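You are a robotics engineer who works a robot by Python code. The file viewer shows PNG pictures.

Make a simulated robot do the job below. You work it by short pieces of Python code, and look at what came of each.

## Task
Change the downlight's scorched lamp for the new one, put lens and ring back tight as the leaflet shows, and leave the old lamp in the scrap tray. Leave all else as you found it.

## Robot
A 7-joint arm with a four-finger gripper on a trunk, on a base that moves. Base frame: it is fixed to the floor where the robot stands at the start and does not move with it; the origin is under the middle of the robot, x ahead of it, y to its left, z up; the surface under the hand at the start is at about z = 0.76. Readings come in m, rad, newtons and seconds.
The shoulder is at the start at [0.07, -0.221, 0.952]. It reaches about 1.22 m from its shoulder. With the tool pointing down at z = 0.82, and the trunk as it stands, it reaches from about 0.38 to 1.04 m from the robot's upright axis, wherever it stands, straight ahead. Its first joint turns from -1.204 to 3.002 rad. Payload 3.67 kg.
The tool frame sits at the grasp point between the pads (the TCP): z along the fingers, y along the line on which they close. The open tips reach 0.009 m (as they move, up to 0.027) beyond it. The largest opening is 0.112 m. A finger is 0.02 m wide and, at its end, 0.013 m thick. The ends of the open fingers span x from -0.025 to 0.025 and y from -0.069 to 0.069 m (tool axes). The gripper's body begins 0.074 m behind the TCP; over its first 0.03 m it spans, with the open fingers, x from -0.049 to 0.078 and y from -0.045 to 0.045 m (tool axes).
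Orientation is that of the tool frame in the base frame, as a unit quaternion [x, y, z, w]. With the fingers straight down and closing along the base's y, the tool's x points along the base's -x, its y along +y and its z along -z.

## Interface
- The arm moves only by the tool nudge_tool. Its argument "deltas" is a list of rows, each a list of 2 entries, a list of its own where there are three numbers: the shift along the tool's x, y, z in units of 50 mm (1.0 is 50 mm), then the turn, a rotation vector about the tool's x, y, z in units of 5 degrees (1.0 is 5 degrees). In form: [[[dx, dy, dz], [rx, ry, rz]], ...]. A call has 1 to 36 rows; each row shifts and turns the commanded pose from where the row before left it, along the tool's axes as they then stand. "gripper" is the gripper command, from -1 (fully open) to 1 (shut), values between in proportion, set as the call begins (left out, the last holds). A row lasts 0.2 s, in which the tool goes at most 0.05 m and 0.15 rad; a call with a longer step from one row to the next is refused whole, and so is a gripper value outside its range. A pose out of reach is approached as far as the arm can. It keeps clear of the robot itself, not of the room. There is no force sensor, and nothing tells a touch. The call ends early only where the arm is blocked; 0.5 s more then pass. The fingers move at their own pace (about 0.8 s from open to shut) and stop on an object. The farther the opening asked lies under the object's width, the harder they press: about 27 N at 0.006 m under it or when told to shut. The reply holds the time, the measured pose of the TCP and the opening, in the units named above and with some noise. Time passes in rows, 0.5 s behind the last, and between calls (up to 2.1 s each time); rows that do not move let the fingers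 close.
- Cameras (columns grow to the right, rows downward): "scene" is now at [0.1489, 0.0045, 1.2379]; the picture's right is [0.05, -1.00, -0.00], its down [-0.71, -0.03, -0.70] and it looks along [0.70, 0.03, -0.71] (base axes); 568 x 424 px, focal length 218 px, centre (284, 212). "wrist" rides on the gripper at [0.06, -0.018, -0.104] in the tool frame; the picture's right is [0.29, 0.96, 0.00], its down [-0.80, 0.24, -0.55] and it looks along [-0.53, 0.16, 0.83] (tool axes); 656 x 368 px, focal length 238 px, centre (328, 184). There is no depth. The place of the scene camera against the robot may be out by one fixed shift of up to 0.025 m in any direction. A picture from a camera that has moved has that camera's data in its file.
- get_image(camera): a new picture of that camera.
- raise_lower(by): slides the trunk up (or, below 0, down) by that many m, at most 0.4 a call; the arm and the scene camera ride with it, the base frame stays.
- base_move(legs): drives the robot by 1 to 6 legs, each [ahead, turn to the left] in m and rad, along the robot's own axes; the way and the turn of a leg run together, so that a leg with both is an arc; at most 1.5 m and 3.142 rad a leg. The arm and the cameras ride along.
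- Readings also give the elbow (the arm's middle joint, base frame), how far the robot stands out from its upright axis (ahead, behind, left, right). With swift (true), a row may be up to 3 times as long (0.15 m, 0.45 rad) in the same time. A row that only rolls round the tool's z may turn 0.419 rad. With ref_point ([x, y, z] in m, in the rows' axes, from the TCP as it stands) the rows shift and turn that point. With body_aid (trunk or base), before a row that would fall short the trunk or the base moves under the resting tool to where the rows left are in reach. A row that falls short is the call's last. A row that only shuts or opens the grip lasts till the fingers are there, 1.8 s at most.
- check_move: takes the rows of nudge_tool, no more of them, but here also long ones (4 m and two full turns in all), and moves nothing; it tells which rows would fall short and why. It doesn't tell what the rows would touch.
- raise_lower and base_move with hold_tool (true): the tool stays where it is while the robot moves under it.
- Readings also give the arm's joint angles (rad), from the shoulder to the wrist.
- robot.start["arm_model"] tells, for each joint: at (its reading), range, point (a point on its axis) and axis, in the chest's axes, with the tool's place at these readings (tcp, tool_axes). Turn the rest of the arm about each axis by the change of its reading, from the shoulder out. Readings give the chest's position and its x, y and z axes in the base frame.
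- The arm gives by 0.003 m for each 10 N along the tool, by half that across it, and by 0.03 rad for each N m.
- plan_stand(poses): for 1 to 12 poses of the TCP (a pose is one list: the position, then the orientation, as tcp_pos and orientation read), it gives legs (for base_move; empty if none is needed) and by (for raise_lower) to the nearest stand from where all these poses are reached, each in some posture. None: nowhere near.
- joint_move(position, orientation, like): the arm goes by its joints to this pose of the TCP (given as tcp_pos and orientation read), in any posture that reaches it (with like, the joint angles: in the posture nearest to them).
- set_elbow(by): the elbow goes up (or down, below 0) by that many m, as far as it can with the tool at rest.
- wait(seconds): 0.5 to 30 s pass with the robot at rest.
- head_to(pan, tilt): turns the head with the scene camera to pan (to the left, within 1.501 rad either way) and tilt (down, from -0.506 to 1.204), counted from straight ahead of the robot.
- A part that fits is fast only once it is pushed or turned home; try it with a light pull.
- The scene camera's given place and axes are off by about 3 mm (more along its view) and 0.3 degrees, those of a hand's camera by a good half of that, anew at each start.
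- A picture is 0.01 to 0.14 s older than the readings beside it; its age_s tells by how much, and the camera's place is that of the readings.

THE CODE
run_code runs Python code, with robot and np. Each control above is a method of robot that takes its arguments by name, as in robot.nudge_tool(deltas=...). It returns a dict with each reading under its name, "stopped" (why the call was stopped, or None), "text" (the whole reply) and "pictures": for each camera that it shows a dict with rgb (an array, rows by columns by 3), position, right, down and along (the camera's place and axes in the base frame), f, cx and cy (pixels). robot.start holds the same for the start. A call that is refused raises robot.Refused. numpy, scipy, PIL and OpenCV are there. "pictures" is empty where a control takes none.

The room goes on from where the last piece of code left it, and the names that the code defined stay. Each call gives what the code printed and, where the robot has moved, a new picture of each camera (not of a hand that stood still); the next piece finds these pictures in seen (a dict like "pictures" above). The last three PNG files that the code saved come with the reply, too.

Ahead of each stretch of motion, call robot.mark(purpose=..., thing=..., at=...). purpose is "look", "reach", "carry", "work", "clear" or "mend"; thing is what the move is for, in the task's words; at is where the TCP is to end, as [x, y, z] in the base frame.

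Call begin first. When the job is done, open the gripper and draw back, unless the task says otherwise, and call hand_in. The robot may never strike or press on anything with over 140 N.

Request:
begin()

```text
The code runs in /workdir/runs/start0.
clock: 0.0
tcp_pos: [0.6305, 0.0862, 0.9613]
orientation: [0.0, 1.0, 0.0, 0.0]
width: 0.1119
joint angles: [2.759, -0.079, 0.562, 1.801, -0.166, -0.981, 0.644]
elbow: [0.2921, -0.1595, 1.4208]
trunk travel left (down, up): [-0.4, 0.44]
robot x, y, heading: [-0.0007, 0.0024, 0.001]
stands out: [0.698, 0.28, 0.3, 0.3]
chest position: [0.0005, -0.0001, 0.9522]
chest axes: [[1.0, 0.0, -0.0002], [0.0, 1.0, 0.0001], [0.0002, -0.0001, 1.0]]
head pan, tilt: [0.047, 0.789]
at 0 s; pictures: scene, wrist
```

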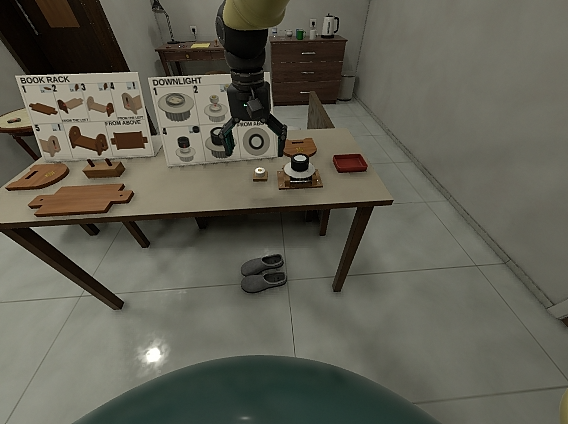

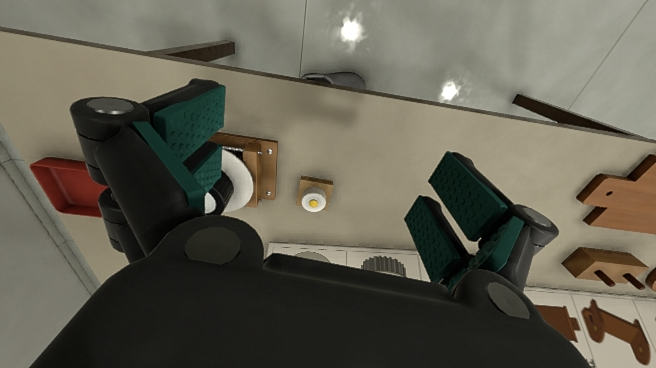

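```python
from PIL import Image
import cv2, json
print(robot.start.keys())
print(robot.start['arm_model'])
def cam(p): return {k:(np.round(v,4).tolist() if k!='rgb' else v.shape) for k,v in p.items()}
for k,p in robot.start['pictures'].items(): print(k,cam(p))
def crop(p,box,s,name):
    im=Image.fromarray(p['rgb'] if isinstance(p,dict) else p).crop(box)
    im=im.resize((int(im.width*s),int(im.height*s)),Image.BICUBIC); im.save(name)
sc=robot.start['pictures']['scene']
crop(sc,(140,65,300,175),7,'a.png')
crop(sc,(240,125,380,205),8,'b.png')
crop(robot.start['pictures']['wrist'],(170,110,430,290),4,'c.png')
```

```text
dict_keys(['stopped', 'text', 'clock', 'tcp_pos', 'orientation', 'width', 'joint angles', 'elbow', 'trunk travel left (down, up)', 'robot x, y, heading', 'stands out', 'chest position', 'chest axes', 'head pan, tilt', 'pictures', 'arm_model'])
{'at': [2.76006, -0.07837, 0.56252, 1.80118, -0.16581, -0.9814, 0.64455], 'range': [[-1.15192, 2.96706], [-0.40143, 2.56563], [-2.56563, 2.56563], [0.03491, 2.51327], [-2.86234, 2.86234], [-2.00713, 2.00713], [-3.00197, 3.00197]], 'point': [[0.0699, -0.136, 0.0001], [0.0699, -0.2213, 0.0001], [0.1278, -0.2091, 0.1445], [0.291, -0.1611, 0.4683], [0.4127, -0.0771, 0.413], [0.6295, 0.086, 0.2316], [0.6296, 0.086, 0.1766]], 'axis': [[0.0, -1.0, 0.0001], [0.9281, -0.0001, -0.3723], [0.3711, 0.0784, 0.9253], [-0.5197, 0.8433, 0.137], [0.6644, 0.4997, -0.5557], [0.6012, -0.7991, 0.0003], [0.0004, -0.0001, -1.0]], 'slides': [False, False, False, False, False, False, False], 'tcp': [0.6296, 0.086, 0.0101], 'tool_axes': [[-1.0, -0.0005, -0.0004], [-0.0005, 1.0, -0.0001], [0.0004, -0.0001, -1.0]]}
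scene {'position': [0.1489, 0.0045, 1.2379], 'right': [0.0473, -0.9989, -0.0001], 'down': [-0.7088, -0.0335, -0.7046], 'along': [0.7038, 0.0334, -0.7096], 'f': 217.9, 'cx': 284.0, 'cy': 212.0, 'age_s': 0.05, 'rgb': (424, 568, 3)}
wrist {'position': [0.5699, 0.0678, 1.0653], 'right': [-0.2889, 0.9573, 0.0013], 'down': [0.7973, 0.2399, 0.5538], 'along': [0.5299, 0.1611, -0.8326], 'f': 237.5, 'cx': 328.0, 'cy': 184.0, 'age_s': 0.03, 'rgb': (368, 656, 3)}
at 0 s; pictures: a.png, b.png, c.png
```

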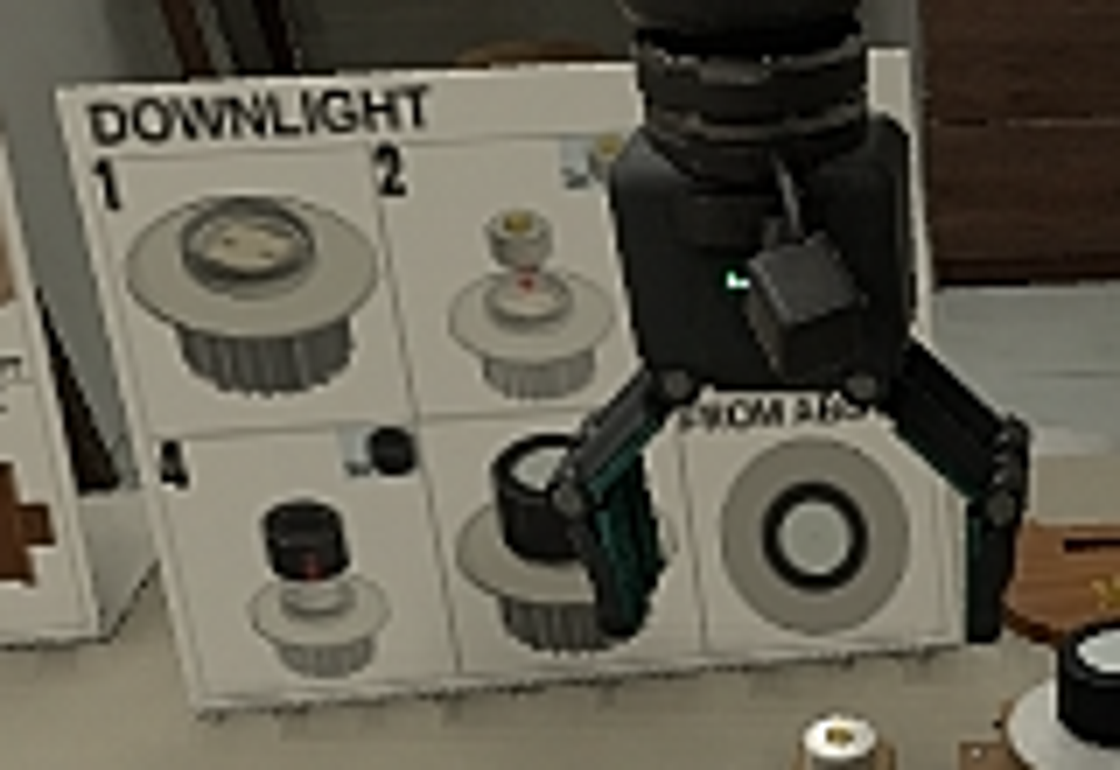

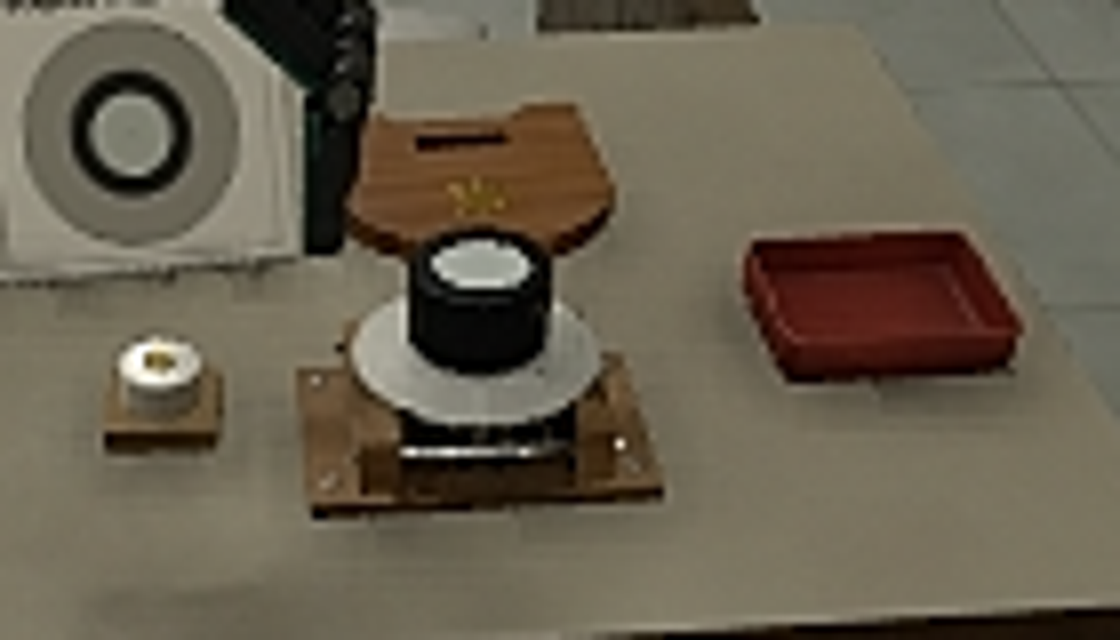

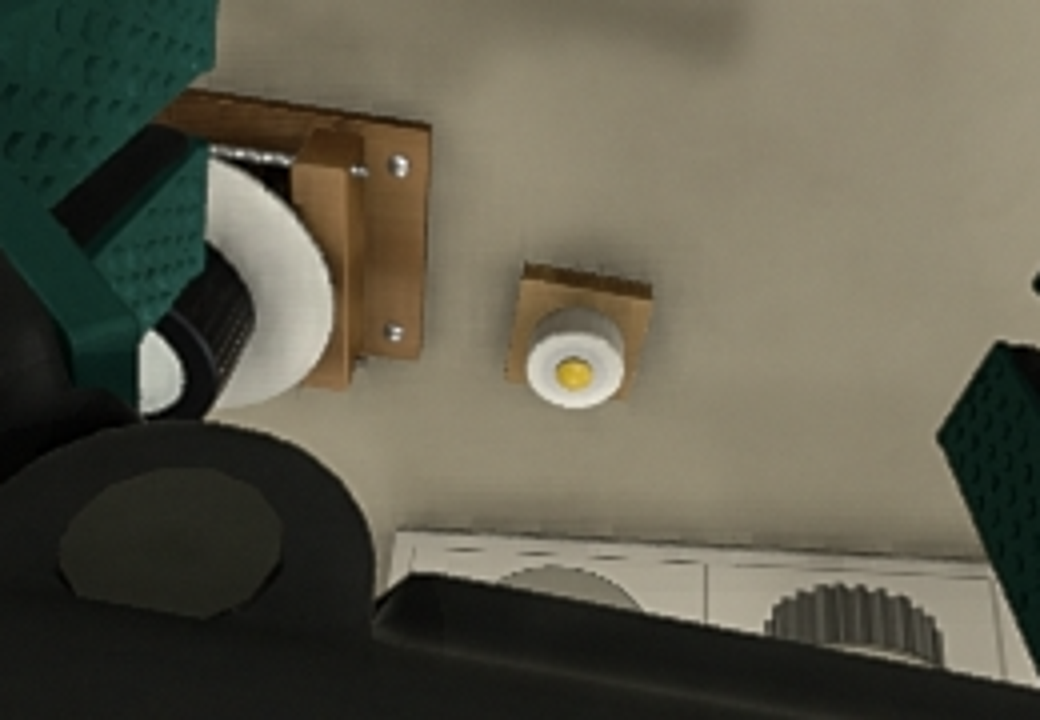

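```python
from scipy.spatial.transform import Rotation as Rot
def ray(p,u,v):
    d=np.array(p['along'])+np.array(p['right'])*(u-p['cx'])/p['f']+np.array(p['down'])*(v-p['cy'])/p['f']
    return np.array(p['position']),d/np.linalg.norm(d)
def onz(p,u,v,z):
    o,d=ray(p,u,v); return o+d*(z-o[2])/d[2]
def proj(p,X):
    X=np.asarray(X)-np.array(p['position']); z=X@np.array(p['along'])
    return np.stack([p['cx']+p['f']*(X@np.array(p['right']))/z,p['cy']+p['f']*(X@np.array(p['down']))/z],-1)
def tri(obs):
    A=np.zeros((3,3));b=np.zeros(3)
    for p,u,v in obs:
        o,d=ray(p,u,v);M=np.eye(3)-np.outer(d,d);A+=M;b+=M@o
    X=np.linalg.solve(A,b); return X,[np.round(proj(p,X)-[u,v],2) for p,u,v in obs]
wr=robot.start['pictures']['wrist']
print('newlamp top',tri([(sc,240+159/8,125+359/8),(wr,170+575/4,110+373/4)]))
print('block corner',tri([(sc,240+105/8,125+433/8),(wr,170+653/4,110+300/4)]))
print('screw',tri([(sc,240+328/8,125+480/8),(wr,170+398/4,110+165/4)]))
print('screw',tri([(sc,240+316/8,125+380/8),(wr,170+394/4,110+331/4)]))
for n,u,v in [('edge',200,212),('edge',392,200),('far corner',346,128),('tray',334,172),('tray',367,171),('leaf L',168,167),('leaf R',278,158),('board',300,150),('fix',279,190),('fix',323,187)]:
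    print(n,onz(sc,u,v,0.76).round(3))
for z in (0.83,0.85,0.87): print(onz(sc,300,158,z).round(3))
```

```text
newlamp top (array([0.76165159, 0.1106183 , 0.81773128]), [array([ 1.24, -0.04]), array([3.13, 0.42])])
block corner (array([0.74370711, 0.13298756, 0.79130229]), [array([1.37, 0.11]), array([3.25, 0.78])])
screw (array([0.7155933 , 0.03843307, 0.79340118]), [array([ 0.85, -0.3 ]), array([ 2.43, -0.2 ])])
screw (array([0.77355168, 0.04740488, 0.80181796]), [array([ 0.65, -0.26]), array([ 1.81, -0.27])])
edge [0.611 0.286 0.76 ]
edge [ 0.695 -0.323  0.76 ]
far corner [ 1.23  -0.255  0.76 ]
tray [ 0.845 -0.152  0.76 ]
tray [ 0.857 -0.278  0.76 ]
leaf L [0.848 0.489 0.76 ]
leaf R [0.933 0.066 0.76 ]
board [ 1.002 -0.024  0.76 ]
fix [0.728 0.049 0.76 ]
fix [ 0.752 -0.103  0.76 ]
[ 0.822 -0.02   0.83 ]
[ 0.789 -0.018  0.85 ]
[ 0.756 -0.017  0.87 ]
at 0 s; pictures: none, as the robot has not moved
```

```python
state={'r':robot.start}
CMD={'p':np.array([0.6305,0.0862,0.9613]),'R':Rot.from_quat([0,1,0,0])}
R0=Rot.from_quat([0,1,0,0])
def Ryaw(deg): return Rot.from_euler('z',deg,degrees=True)*R0   # yaw: counter-clockwise seen from above
def rows_from(poses,p=None,R=None):
    p=CMD['p'] if p is None else p; R=CMD['R'] if R is None else R
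    rows=[]
    for q,S in poses:
        d=R.inv().apply(np.array(q)-p)/0.05; w=np.degrees((R.inv()*S).as_rotvec())/5
        rows.append([[float(x) for x in d],[float(x) for x in w]]); p=np.array(q);R=S
    return rows
def ease(n):
    if n<=2: return np.arange(1,n+1)/n
    w=np.ones(n); w[0]=w[-1]=0.5
    return np.cumsum(w)/w.sum()
def seg(p0,Ra,p1,Rb,v=0.04,w=0.13,rv=None):
    p0=np.array(p0,float);p1=np.array(p1,float)
    rv=(Rb*Ra.inv()).as_rotvec() if rv is None else np.array(rv)
    m=max(np.linalg.norm(p1-p0)/v,np.linalg.norm(rv)/w,1e-6)
    n=int(np.ceil(m)); n=n+1 if n>=2 else n
    return [(p0+(p1-p0)*s,Rot.from_rotvec(rv*s)*Ra) for s in ease(n)]
def show(r):
    R=Rot.from_quat(r['orientation']); e=(R*R0.inv()).as_euler('zyx',degrees=True)
    print('t',r['clock'],'tcp',r['tcp_pos'],'yaw,tilt',e.round(2),'w',r['width'],'stopped',r['stopped'])
    print('  q',r['joint angles'],'err mm',((np.array(r['tcp_pos'])-CMD['p'])*1000).round(1),'rot err deg',np.degrees((R*CMD['R'].inv()).as_rotvec()).round(2),'chest',r['chest position'])
def run(poses,grip=None,**kw):
    rows=rows_from(poses)
    a=dict(deltas=rows,**kw)
    if grip is not None: a['gripper']=grip
    r=robot.nudge_tool(**a); CMD['p']=np.array(poses[-1][0]);CMD['R']=poses[-1][1]; state['r']=r; show(r); return r
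def go(p,R=None,grip=None,v=0.04,w=0.13,rv=None):
    R=CMD['R'] if R is None else R
    return run(seg(CMD['p'],CMD['R'],p,R,v,w,rv),grip)
def snap(c,n=6):
    ps=[robot.get_image(camera=c)['pictures'][c] for i in range(n)]
    p=dict(ps[-1]); p['rgb']=np.mean([x['rgb'].astype(float) for x in ps],0).round().astype(np.uint8)
    for k in ('position','right','down','along'): p[k]=np.mean([x[k] for x in ps],0)
    return p
robot.mark(purpose='reach',thing='ring of the downlight',at=[0.73,-0.035,0.96])
r=go([0.73,-0.035,0.96])
print(r['text'])
S1=snap('scene');W1=snap('wrist')
crop(S1,(140,65,300,175),7,'a.png')
crop(W1,(220,40,460,240),4,'b.png')
```

```text
t 1.5 tcp [0.7294, -0.0366, 0.9607] yaw,tilt [0.11 0.11 0.11] w 0.1119 stopped None
  q [2.655, 0.04, 0.408, 1.679, -0.253, -1.038, 0.48] err mm [-0.6 -1.6  0.7] rot err deg [0.11 0.11 0.11] chest [0.0005, -0.0002, 0.9522]
clock: 1.5
tcp_pos: [0.7294, -0.0366, 0.9607]
orientation: [-0.001, 1.0, 0.001, -0.001]
width: 0.1119
joint angles: [2.655, 0.04, 0.408, 1.679, -0.253, -1.038, 0.48]
elbow: [0.3418, -0.2279, 1.3961]
joints allow a turn about the tool's z of: [1.396, -4.014]
trunk travel left (down, up): [-0.4, 0.44]
robot x, y, heading: [-0.0007, 0.0024, 0.001]
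stands out: [0.796, 0.28, 0.3, 0.302]
chest position: [0.0005, -0.0002, 0.9522]
chest axes: [[1.0, 0.0001, -0.0001], [-0.0001, 1.0, 0.0002], [0.0001, -0.0002, 1.0]]
head pan, tilt: [0.047, 0.789]
at 2 s; pictures: scene, wrist, a.png, b.png
```

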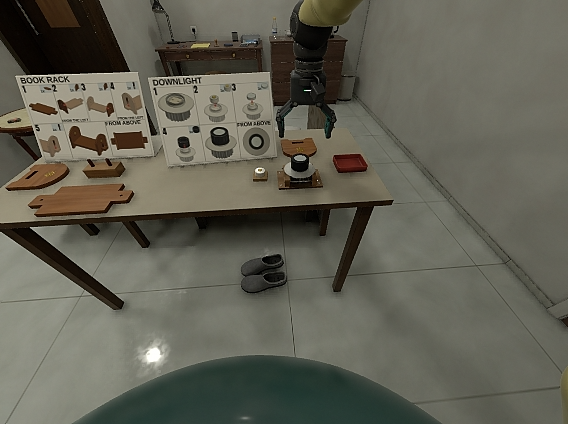

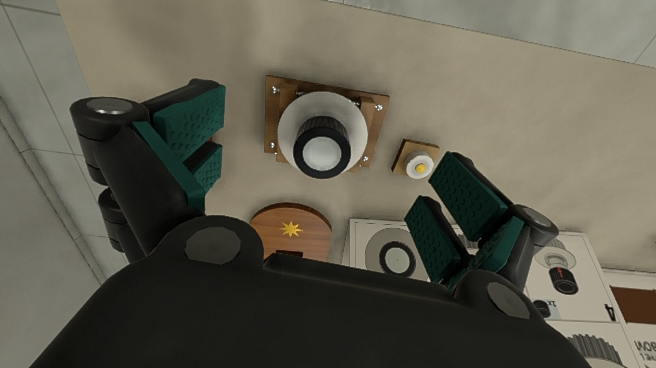

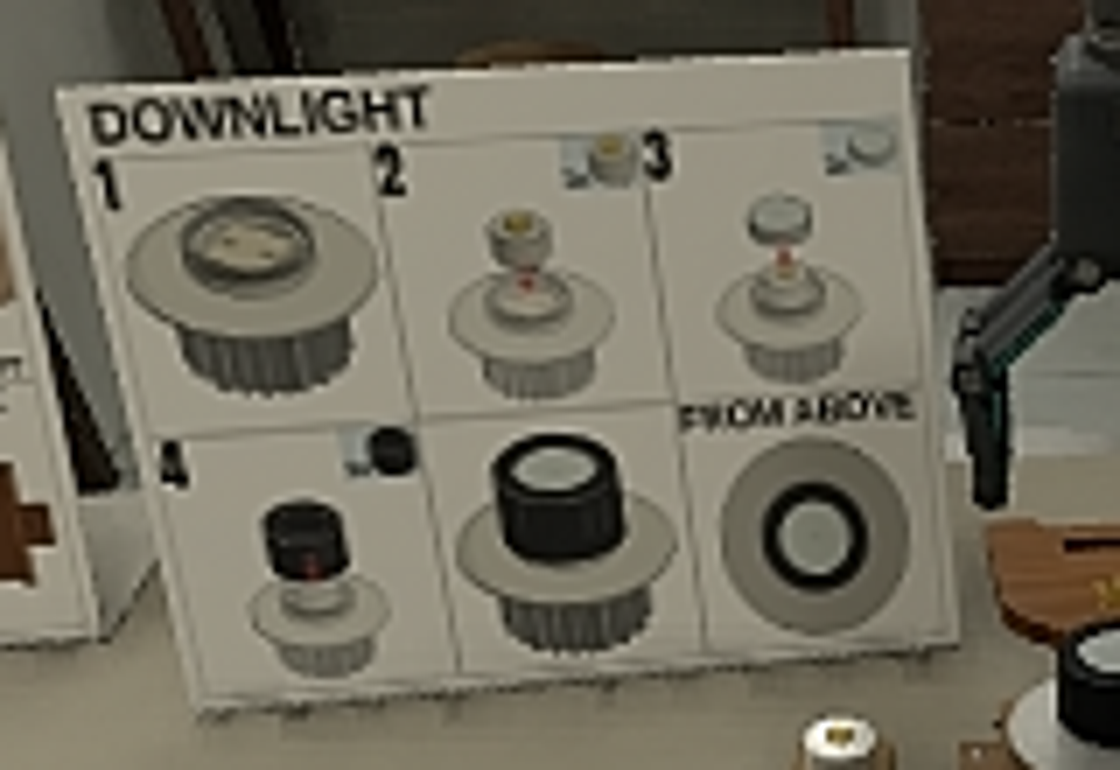

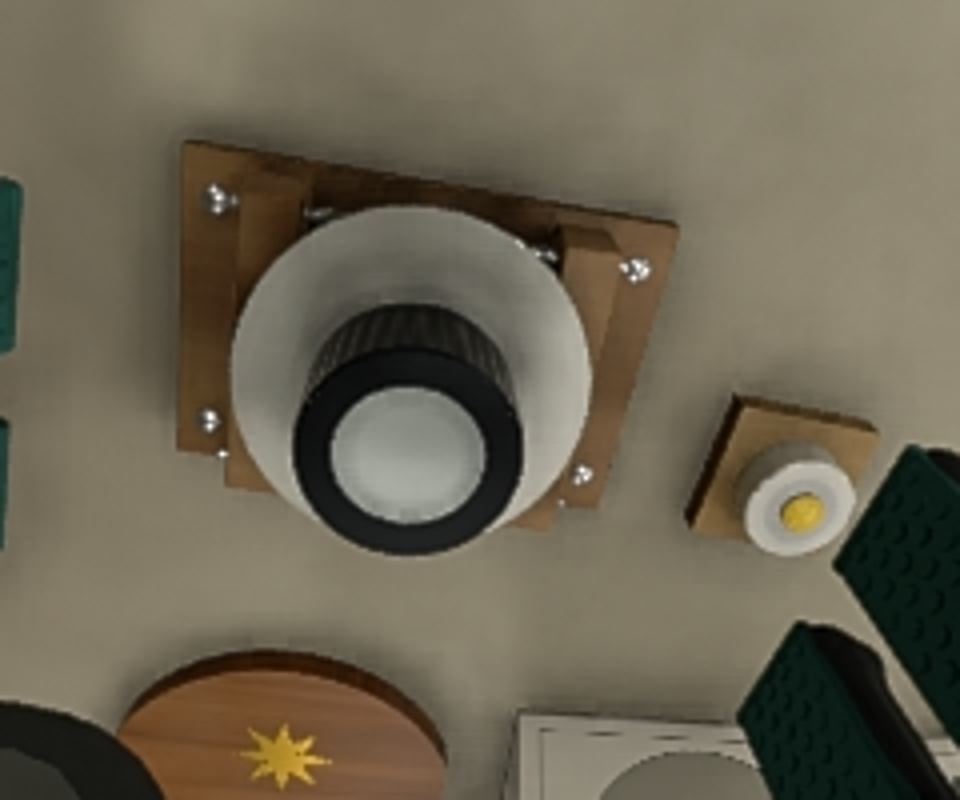

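```python
S1=snap('scene',12)
def crop(p,box,s,name,rot=0,gain=None):
    a=p['rgb'] if isinstance(p,dict) else p
    if gain: a=(255*(a/255.)**gain).astype(np.uint8)
    im=Image.fromarray(a).crop(box)
    im=im.resize((int(im.width*s),int(im.height*s)),Image.LANCZOS).rotate(rot,expand=True); im.save(name)
crop(S1,(150,80,275,128),11,'a.png')
crop(W1,(490,220,656,368),6,'b.png',180)
print('newlamp',tri([(W1,220+802/4,40+512/4),(wr,170+575/4,110+373/4)]))
print('screw',tri([(W1,220+636/4,40+269/4),(wr,170+398/4,110+165/4)]))
print('screw',tri([(W1,220+582/4,40+474/4),(wr,170+394/4,110+331/4)]))
print('plate corner',tri([(W1,220+678/4,40+225/4),(wr,170+431/4,110+126/4)]))
print('block corner',tri([(W1,220+878/4,40+431/4),(wr,170+653/4,110+300/4)]))
print('block corner',tri([(W1,220+738/4,40+401/4),(wr,170+524/4,110+279/4)]))
for yaw in (-170,-120,-80,120,200):
    ps=seg(CMD['p'],CMD['R'],[0.76,-0.02,0.87],Ryaw(yaw),rv=[0,0,np.radians(yaw)],w=0.3)
    print(yaw,robot.check_move(deltas=rows_from(ps))['text'])
```

```text
newlamp (array([0.78405867, 0.11065404, 0.78872911]), [array([0.14, 0.45]), array([-0.11, -0.38])])
screw (array([0.73112889, 0.03178291, 0.76539643]), [array([0.2 , 0.68]), array([-0.24, -0.55])])
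screw (array([0.80194933, 0.041897  , 0.76631356]), [array([0.08, 0.27]), array([-0.06, -0.21])])
plate corner (array([0.71573501, 0.03988121, 0.7609863 ]), [array([0.15, 0.54]), array([-0.18, -0.43])])
block corner (array([0.75724646, 0.13256656, 0.76811128]), [array([0.3, 0.9]), array([-0.27, -0.78])])
block corner (array([0.76271599, 0.08353067, 0.7657711 ]), [array([0.54, 1.56]), array([-0.52, -1.37])])
-170 would fall short: row 11 (row 11: the arm would meet the robot's body; short by 0.004 m and 0.122 rad; another posture of the arm reaches the last pose; with body_aid the robot looks for a place from which the rows are in reach)
-120 every row is in reach
-80 every row is in reach
120 every row is in reach
200 every row is in reach
at 2 s; pictures: scene, wrist, a.png, b.png
```

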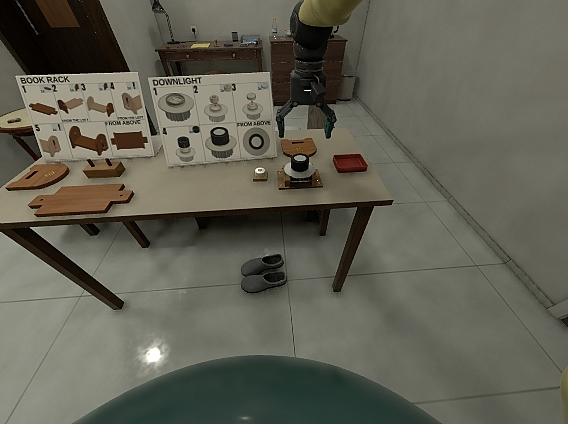

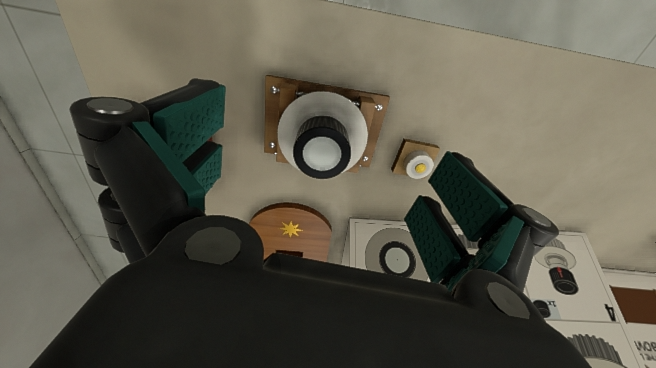

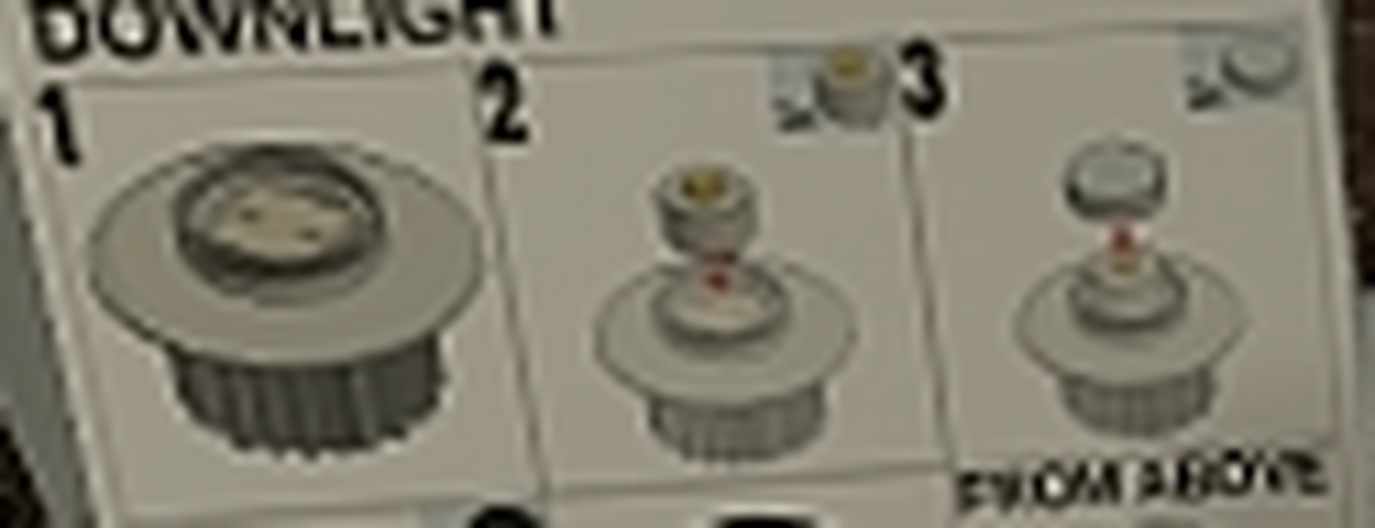

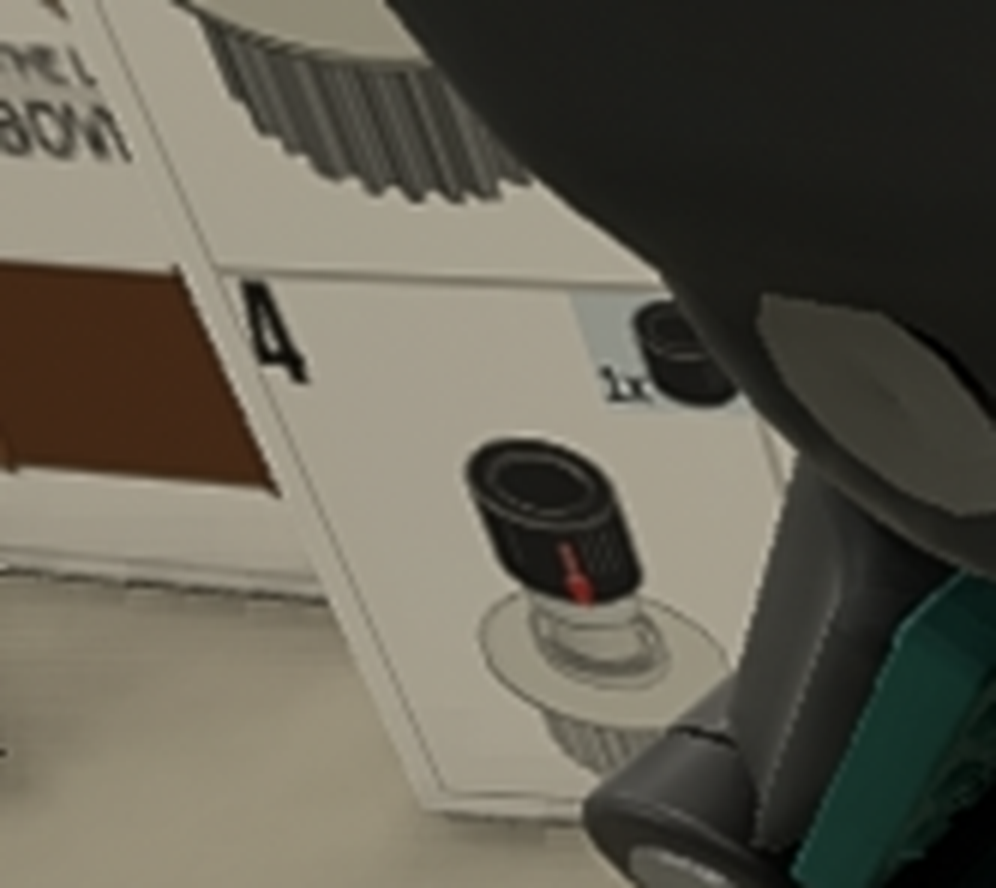

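```python
from scipy.optimize import least_squares
from scipy.ndimage import map_coordinates, gaussian_filter
def circ(c,r,a): return np.stack([c[0]+r*np.cos(a),c[1]+r*np.sin(a),np.full_like(a,c[2])],-1)
def overlay(p,circles,box,s,name,pts=None,gain=None):
    a=p['rgb']
    if gain: a=(255*(a/255.)**gain).astype(np.uint8)
    im=np.array(Image.fromarray(a).crop(box).resize(((box[2]-box[0])*s,(box[3]-box[1])*s),Image.LANCZOS))
    cols=[(255,0,0),(0,255,0),(0,128,255),(255,255,0),(255,0,255),(0,255,255)]
    for i,(c,r) in enumerate(circles):
        uv=(proj(p,circ(np.array(c,float),r,np.linspace(0,2*np.pi,48,endpoint=False)))-box[:2])*s
        for u,v in uv: cv2.circle(im,(int(round(u)),int(round(v))),1,cols[i%6],-1)
    if pts is not None:
        for u,v in (np.array(pts)-box[:2])*s: cv2.drawMarker(im,(int(round(u)),int(round(v))),(255,0,255),cv2.MARKER_CROSS,8)
    if name: Image.fromarray(im).save(name)
    return im
def edges(p,c,r,angs,sign,win=3,thr=3,chan=None):
    g=p['rgb'].astype(float); g=g.mean(2) if chan is None else g@np.array(chan,float)
    g=gaussian_filter(g,0.5)
    a=np.radians(np.array(angs,float)); uv=proj(p,circ(c,r,a)); t=proj(p,circ(c,r,a+0.01))-uv
    n=np.stack([t[:,1],-t[:,0]],-1); n/=np.linalg.norm(n,axis=1)[:,None]
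    out=proj(p,circ(c,r*1.05,a))-uv; n*=np.sign((n*out).sum(1))[:,None]
    s=np.arange(-win,win+.01,0.1); res=[]
    for q,m in zip(uv,n):
        P=q+s[:,None]*m
        f=lambda P: map_coordinates(g,[P[:,1]-.5,P[:,0]-.5],order=3,mode='nearest',prefilter=False)
        d=(f(P+.5*m)-f(P-.5*m))*sign; i=np.argmax(d)
        if d[i]>thr and 0<i<len(s)-1: res.append(P[i])
    return np.array(res)
def fitc(obs,x0,fix={}):
    names=['x','y','z','r']; free=[i for i in range(4) if names[i] not in fix]
    def full(x):
        y=np.array(x0,float); y[free]=x
        for k,v in fix.items(): y[names.index(k)]=v
        return y
    def f(x):
        y=full(x); o=[]
        for p,pts in obs:
            X=np.array([onz(p,u,v,y[2]) for u,v in pts]); o+=list((np.linalg.norm(X[:,:2]-y[:2],axis=1)-y[3])*1000)
        return o
    s=least_squares(f,np.array(x0,float)[free],loss='soft_l1',f_scale=0.3,x_scale=0.001)
    return full(s.x),float(np.sqrt(np.mean(np.square(s.fun))))
def P(lst,o,s): return np.array(lst,float)/s+o
fl1=P([(232,370),(260,280),(330,222),(410,204),(500,230),(570,295),(592,375),(572,460),(260,460)],(220,40),4)
fl0=P([(215,159),(275,192),(318,250),(333,310),(318,360),(280,392),(235,407)],(170,110),4)
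print('flange',fitc([(W1,fl1),(wr,fl0)],[0.77,-0.02,0.81,0.05]))
li1=P([(331,453),(352,408),(408,386),(465,407),(486,453),(464,503),(408,523),(352,502)],(220,40),4)
li0=P([(143,331),(170,346),(185,378),(172,404),(146,413)],(170,110),4)
print('lens',fitc([(W1,li1),(wr,li0)],[0.77,-0.02,0.84,0.02]))
ro1=P([(293,450),(325,380),(408,347),(492,381),(523,450),(490,524),(410,555),(325,522)],(220,40),4)
for z in (0.83,0.84,0.85): print(fitc([(W1,ro1)],[0.77,-0.02,z,0.03],{'z':z}))
```

```text
flange (array([ 0.77490017, -0.02776589,  0.80472168,  0.05264922]), 0.5711821788508493)
lens (array([ 0.77476183, -0.02800297,  0.84647347,  0.01974096]), 0.9796964668227315)
(array([ 0.78254674, -0.02633948,  0.83      ,  0.03140683]), 0.12994722930853853)
(array([ 0.77770053, -0.02754187,  0.84      ,  0.03006906]), 0.1243137908865278)
(array([ 0.77285427, -0.02874433,  0.85      ,  0.02873136]), 0.11869701702264379)
at 2 s; pictures: none, as the robot has not moved
```

```python
for yaw in (-150,-140,-130):
    ps=seg(CMD['p'],CMD['R'],[0.775,-0.028,0.88],Ryaw(yaw),rv=[0,0,np.radians(yaw)],w=0.3)
    ps+=seg([0.775,-0.028,0.88],Ryaw(yaw),[0.775,-0.028,0.84],Ryaw(yaw))
    print(yaw,robot.check_move(deltas=rows_from(ps))['text'])
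for y2 in (200,220,230,240,260):
    ps=seg(CMD['p'],CMD['R'],[0.775,-0.028,0.84],Ryaw(-120),rv=[0,0,np.radians(-120)],w=0.4)
    ps+=seg([0.775,-0.028,0.84],Ryaw(-120),[0.775,-0.028,0.84],Ryaw(y2),rv=[0,0,np.radians(y2+120)],w=0.3)
    print(y2,len(ps),robot.check_move(deltas=rows_from(ps))['text'])
```

```text
-150 every row is in reach
-140 every row is in reach
-130 every row is in reach
200 27 every row is in reach
220 28 every row is in reach
230 29 every row is in reach
240 29 every row is in reach
260 31 would fall short: row 30, 31 (row 30: joint 7 at its end (1 is at the shoulder); short by 0.0 m and 0.244 rad; another posture of the arm reaches the last pose; with body_aid the robot looks for a place from which the rows are in reach)
at 2 s; pictures: scene, wrist
```

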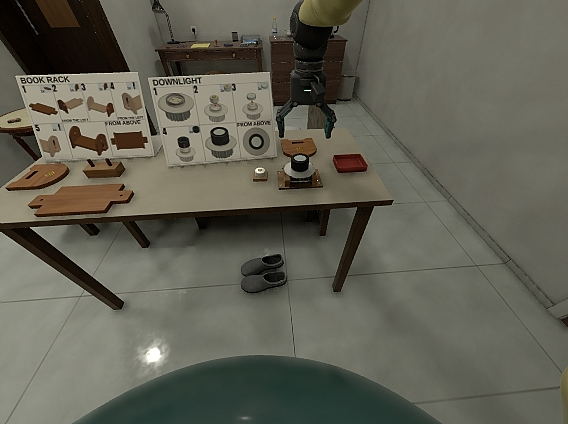

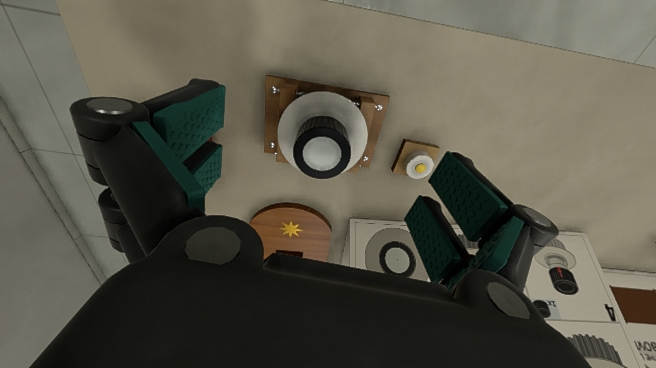

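```python
def gw(w): return float(np.clip(1-2*w/0.112,-1,1))
robot.mark(purpose='reach',thing='ring of the downlight',at=[0.775,-0.028,0.841])
r=go([0.775,-0.028,0.882],Ryaw(-130),grip=gw(0.085),w=0.145,rv=[0,0,np.radians(-130)])
W2=snap('wrist');S2=snap('scene')
overlay(W2,[([0.775,-0.028,0.846],0.0292),([0.775,-0.028,0.846],0.0197),([0.775,-0.028,0.805],0.0526)],(220,40,440,240),5,'a.png',gain=0.7)
```

```text
t 5.4 tcp [0.7738, -0.0283, 0.881] yaw,tilt [-130.2    0.    -0. ] w 0.0849 stopped None
  q [2.576, -0.241, 0.131, 1.611, 0.161, -0.941, 2.419] err mm [-1.2 -0.3 -1. ] rot err deg [ 0.   0.  -0.2] chest [0.0001, -0.0013, 0.9511]
at 5 s; pictures: scene, wrist, a.png
```

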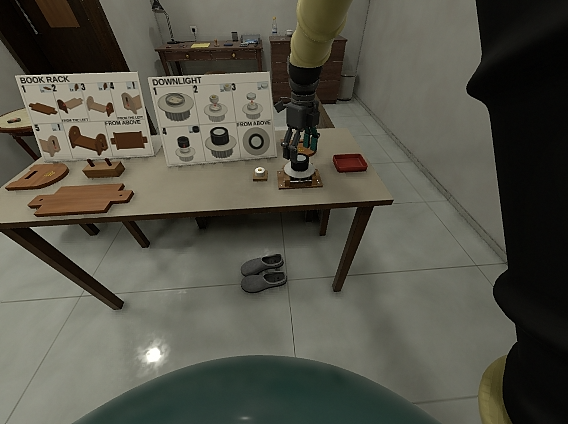

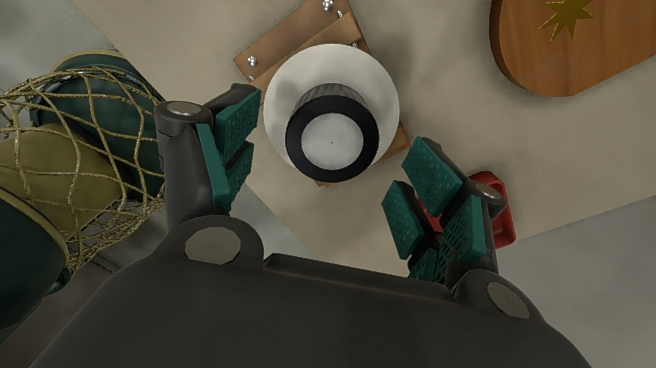

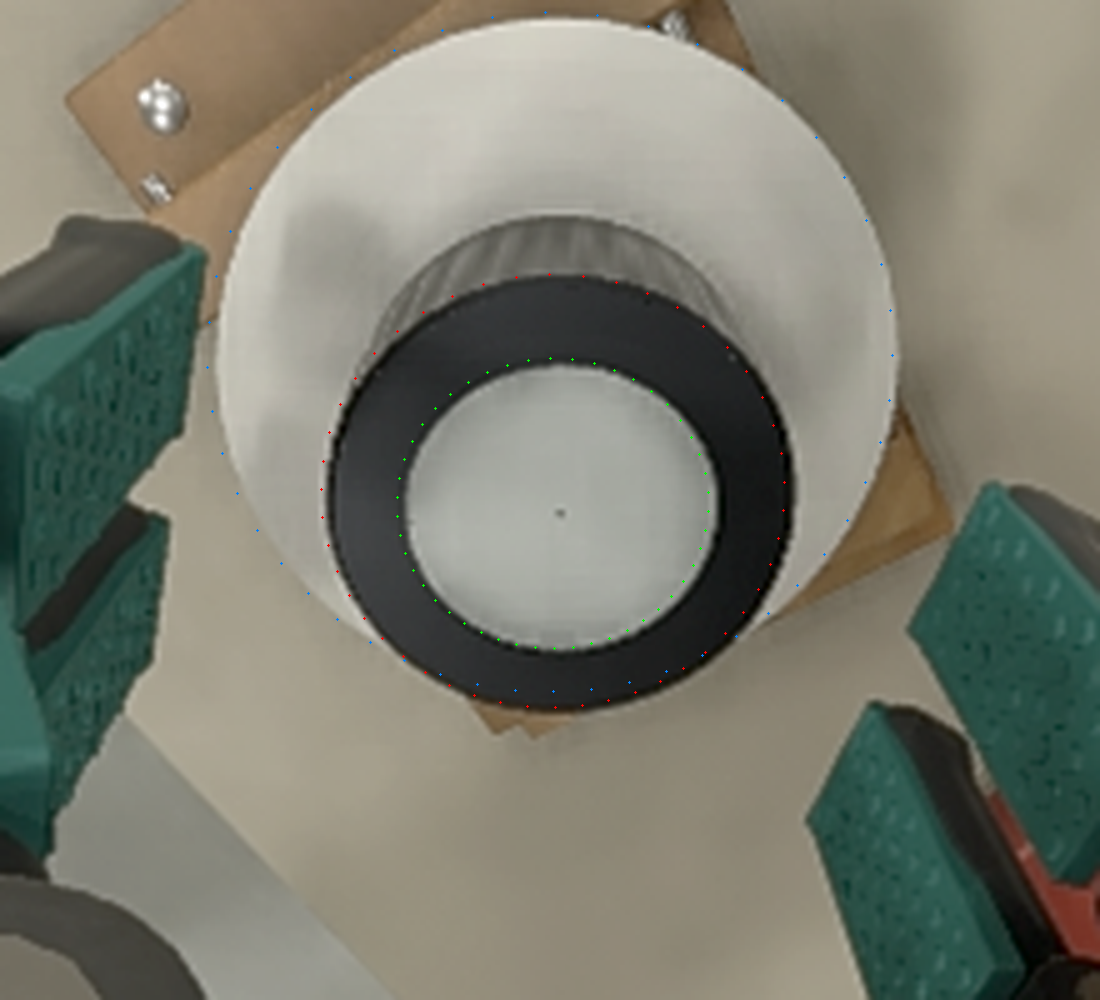

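```python
ps=[robot.get_image(camera='wrist') for i in range(6)]
print([x['pictures']['wrist']['position'] for x in ps]); print([x.get('tcp_pos') for x in ps]); print([x.get('clock') for x in ps]); print(ps[0].keys())
print([x['pictures']['wrist']['along'] for x in ps])
def corr(p,x):
    # x: camera shift (3, own axes, m) and turn (3, own axes)
    A=np.stack([p['right'],p['down'],p['along']],1); q=dict(p)
    q['position']=np.array(p['position'])+A@x[:3]; B=A@Rot.from_rotvec(x[3:6]).as_matrix()
    q['right'],q['down'],q['along']=B[:,0],B[:,1],B[:,2]; return q
full=np.arange(0,360,6)
C=np.array([0.775,-0.028])
def cz(z): return np.array([C[0],C[1],z])
E={}
for n,p in (('W1',W1),('W2',W2)):
    E[n,'lens']=edges(p,cz(0.846),0.0197,full,-1,thr=25)
    E[n,'ring']=edges(p,cz(0.846),0.0292,full,1,thr=40)
    e=edges(p,cz(0.805),0.0526,full,-1,thr=12,win=2.5); c=proj(p,cz(0.846)); 
    X=np.array([onz(p,u,v,0.846) for u,v in e]); E[n,'fl']=e[np.linalg.norm(X[:,:2]-C,axis=1)>0.033]
for k in ('lens','ring','fl'):
    print(k,len(E['W1',k]),len(E['W2',k]),fitc([(W1,E['W1',k]),(W2,E['W2',k])],[*C,0.84,0.03]))
overlay(W2,[],(220,40,440,240),5,'a.png',pts=np.vstack([E['W2',k] for k in ('lens','ring','fl')]))
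```

```text
[array([0.7981, 0.0294, 0.9857]), array([0.7981, 0.0294, 0.9857]), array([0.7981, 0.0294, 0.9857]), array([0.7981, 0.0294, 0.9857]), array([0.7981, 0.0294, 0.9857]), array([0.7981, 0.0294, 0.9857])]
[None, None, None, None, None, None]
[None, None, None, None, None, None]
dict_keys(['stopped', 'text', 'taken', 'pictures'])
[array([-0.2205, -0.5097, -0.8316]), array([-0.2205, -0.5097, -0.8316]), array([-0.2205, -0.5097, -0.8316]), array([-0.2205, -0.5097, -0.8316]), array([-0.2205, -0.5097, -0.8316]), array([-0.2205, -0.5097, -0.8316])]
lens 60 60 (array([ 0.77539891, -0.02869437,  0.84559405,  0.01947943]), 0.459456408517373)
ring 40 28 (array([ 0.7754092 , -0.02833949,  0.84502511,  0.02974101]), 0.4453810969085039)
fl 46 39 (array([ 0.7753955 , -0.028582  ,  0.80427822,  0.05254165]), 0.5181837817918366)
at 5 s; pictures: a.png
```

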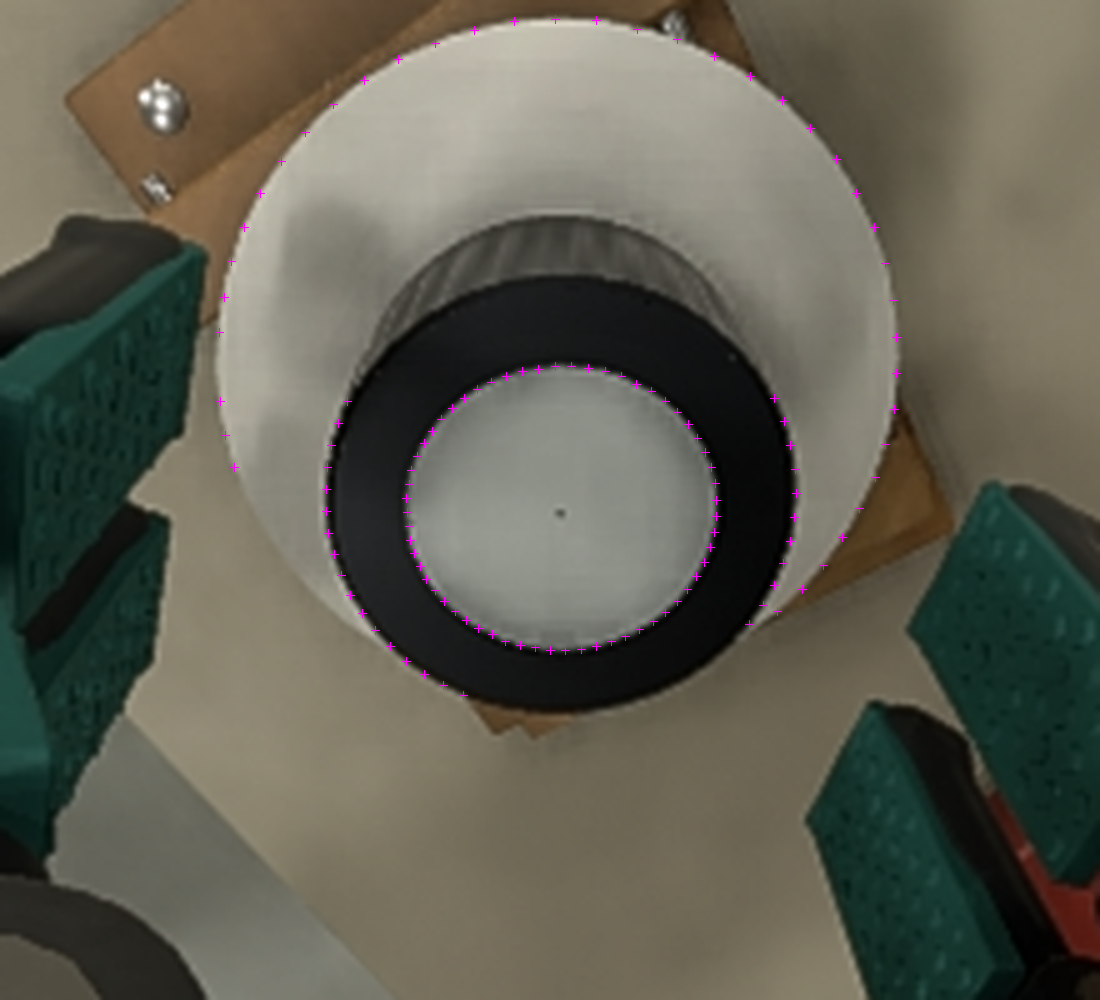

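```python
LOG=[]
def camR(p): return np.stack([p['right'],p['down'],p['along']],1)
def logpose(r,p): 
    R=Rot.from_quat(r['orientation']); LOG.append((R.inv().apply(np.array(p['position'])-r['tcp_pos']),R.inv()*Rot.from_matrix(camR(p))))
logpose(robot.start,wr); logpose(r,W2)
def tcp_of(p):
    t=np.mean([l[0] for l in LOG],0); Rc=Rot.concatenate([l[1] for l in LOG]).mean()
    R=Rot.from_matrix(camR(p))*Rc.inv(); return np.array(p['position'])-R.apply(t),R
def look(n=4):
    W=snap('wrist',n); logpose(state['r'],W); t,R=tcp_of(W)
    print('  cam-tcp',t.round(4),'err',((t-CMD['p'])*1000).round(1),'rot err',np.degrees((R*CMD['R'].inv()).as_rotvec()).round(2))
    return W
C=np.array([0.7754,-0.0286])
r=go([0.7760,-0.0284,0.8415],v=0.025)
W3=look()
r=run([(CMD['p'],CMD['R'])],grip=1)
W4=look()
print([np.round(l[0],4) for l in LOG])
crop(W4,(200,40,460,280),4,'a.png',gain=0.6)
S4=snap('scene');crop(S4,(260,110,340,200),9,'b.png',gain=0.8)
```

```text
t 6.3 tcp [0.7761, -0.0279, 0.842] yaw,tilt [-130.2    0.    -0. ] w 0.0849 stopped None
  q [2.531, -0.251, 0.124, 1.628, 0.169, -0.88, 2.409] err mm [0.1 0.5 0.5] rot err deg [ 0.   0.  -0.2] chest [0.0, -0.001, 0.9511]
  cam-tcp [ 0.7755 -0.0282  0.8415] err [-0.5  0.2  0. ] rot err [-0.01  0.09 -0.12]
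t 7.4 tcp [0.7769, -0.0294, 0.8425] yaw,tilt [-1.2995e+02 -1.5000e-01 -6.0000e-02] w 0.058 stopped None
  q [2.532, -0.251, 0.124, 1.628, 0.169, -0.876, 2.409] err mm [ 0.9 -1.   1. ] rot err deg [-0.06 -0.15  0.05] chest [0.0002, -0.0009, 0.9511]
  cam-tcp [ 0.7759 -0.0291  0.8421] err [-0.1 -0.7  0.6] rot err [-0.06 -0.1  -0.13]
[array([ 0.0606, -0.0184, -0.104 ]), array([ 0.0598, -0.0187, -0.1047]), array([ 0.0594, -0.0189, -0.1036]), array([ 0.0596, -0.0197, -0.1036])]
at 7 s; pictures: scene, wrist, a.png, b.png
```

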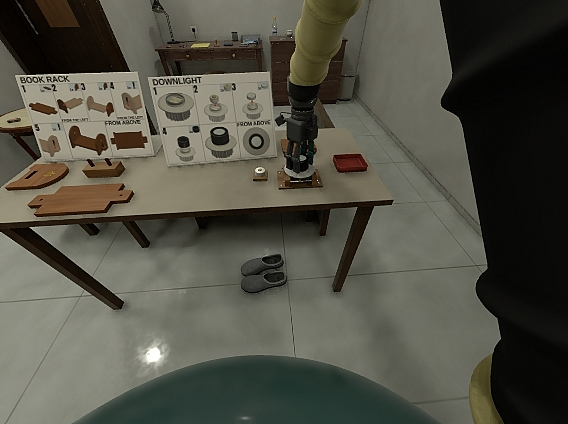

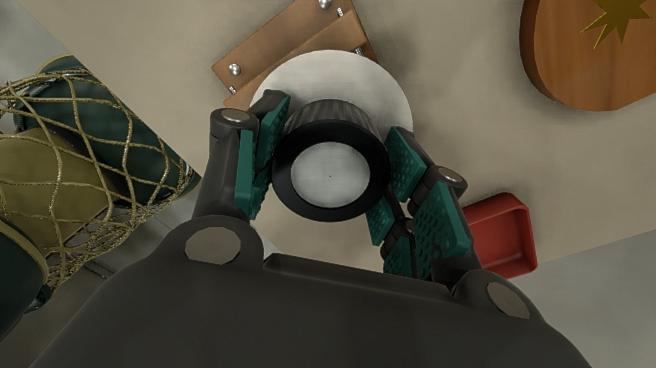

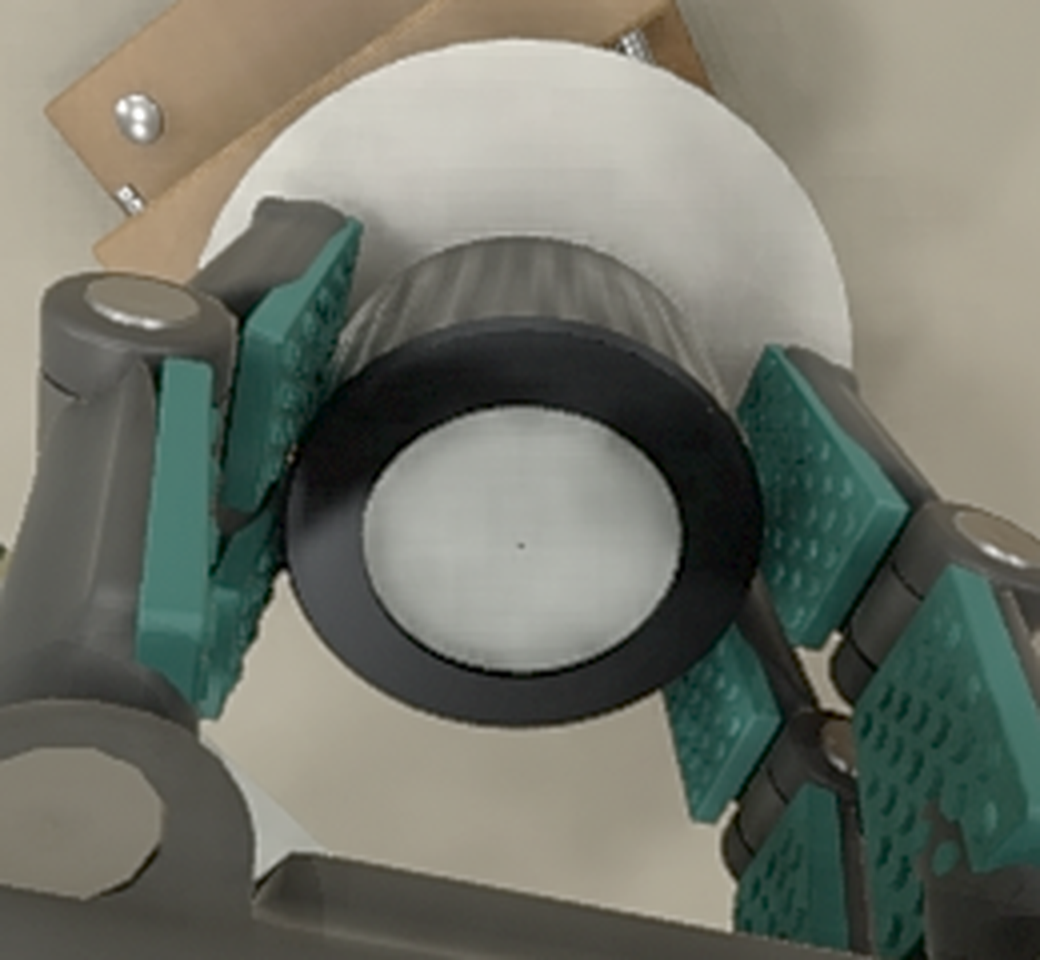

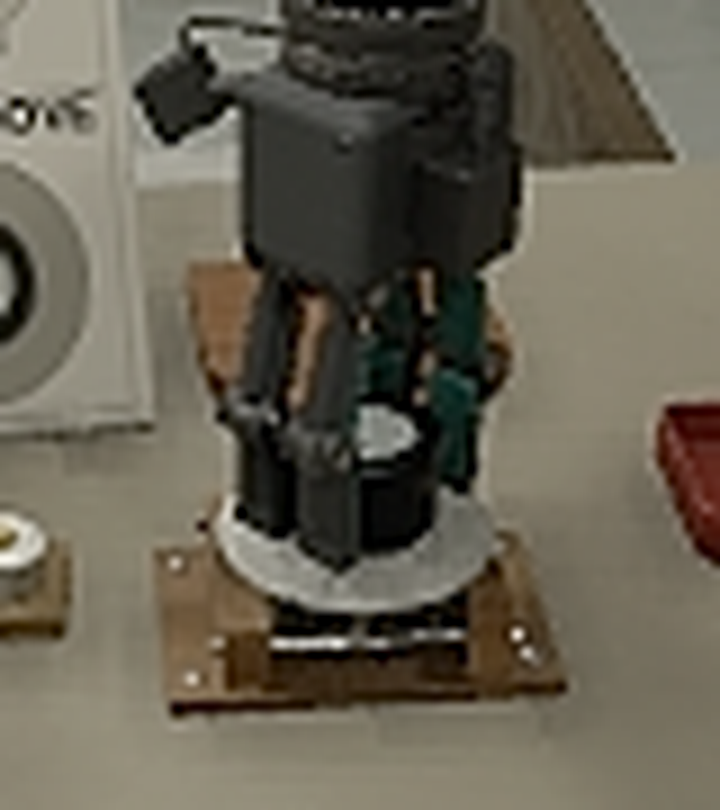

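```python
YAW={'a':-130.}
def roll(to,w=0.3,dz=0.,grip=None):
    d=np.radians(to-YAW['a']); p=CMD['p'].copy()
    ps=seg(p,CMD['R'],p+[0,0,dz],Ryaw(to),w=w if dz==0 else min(w,0.145),rv=[0,0,d])
    rows=rows_from(ps)
    if dz==0: rows=[[[0,0,0],[0,0,x[1][2]]] for x in rows]
    a=dict(deltas=rows)
    if grip is not None: a['gripper']=grip
    r=robot.nudge_tool(**a); CMD['p']=ps[-1][0];CMD['R']=Ryaw(to);YAW['a']=to;state['r']=r;show(r);return r
robot.mark(purpose='work',thing='unscrew the ring',at=[0.776,-0.0284,0.843])
r=roll(0,w=0.25)
W5=look()
crop(W5,(200,40,460,280),4,'a.png',gain=0.6)
S5=snap('scene');crop(S5,(260,110,340,200),9,'b.png',gain=0.8)
```

```text
t 10.0 tcp [0.7768, -0.0295, 0.843] yaw,tilt [ 0.   -0.23  0.11] w 0.058 stopped None
  q [2.389, 0.152, 0.562, 1.63, -0.586, -0.972, 0.703] err mm [ 0.8 -1.1  1.5] rot err deg [ 0.11 -0.23  0.  ] chest [-0.0, 0.0, 0.9521]
  cam-tcp [ 0.7758 -0.0283  0.842 ] err [-0.2  0.1  0.5] rot err [ 0.02 -0.07  0.  ]
at 10 s; pictures: scene, wrist, a.png, b.png
```

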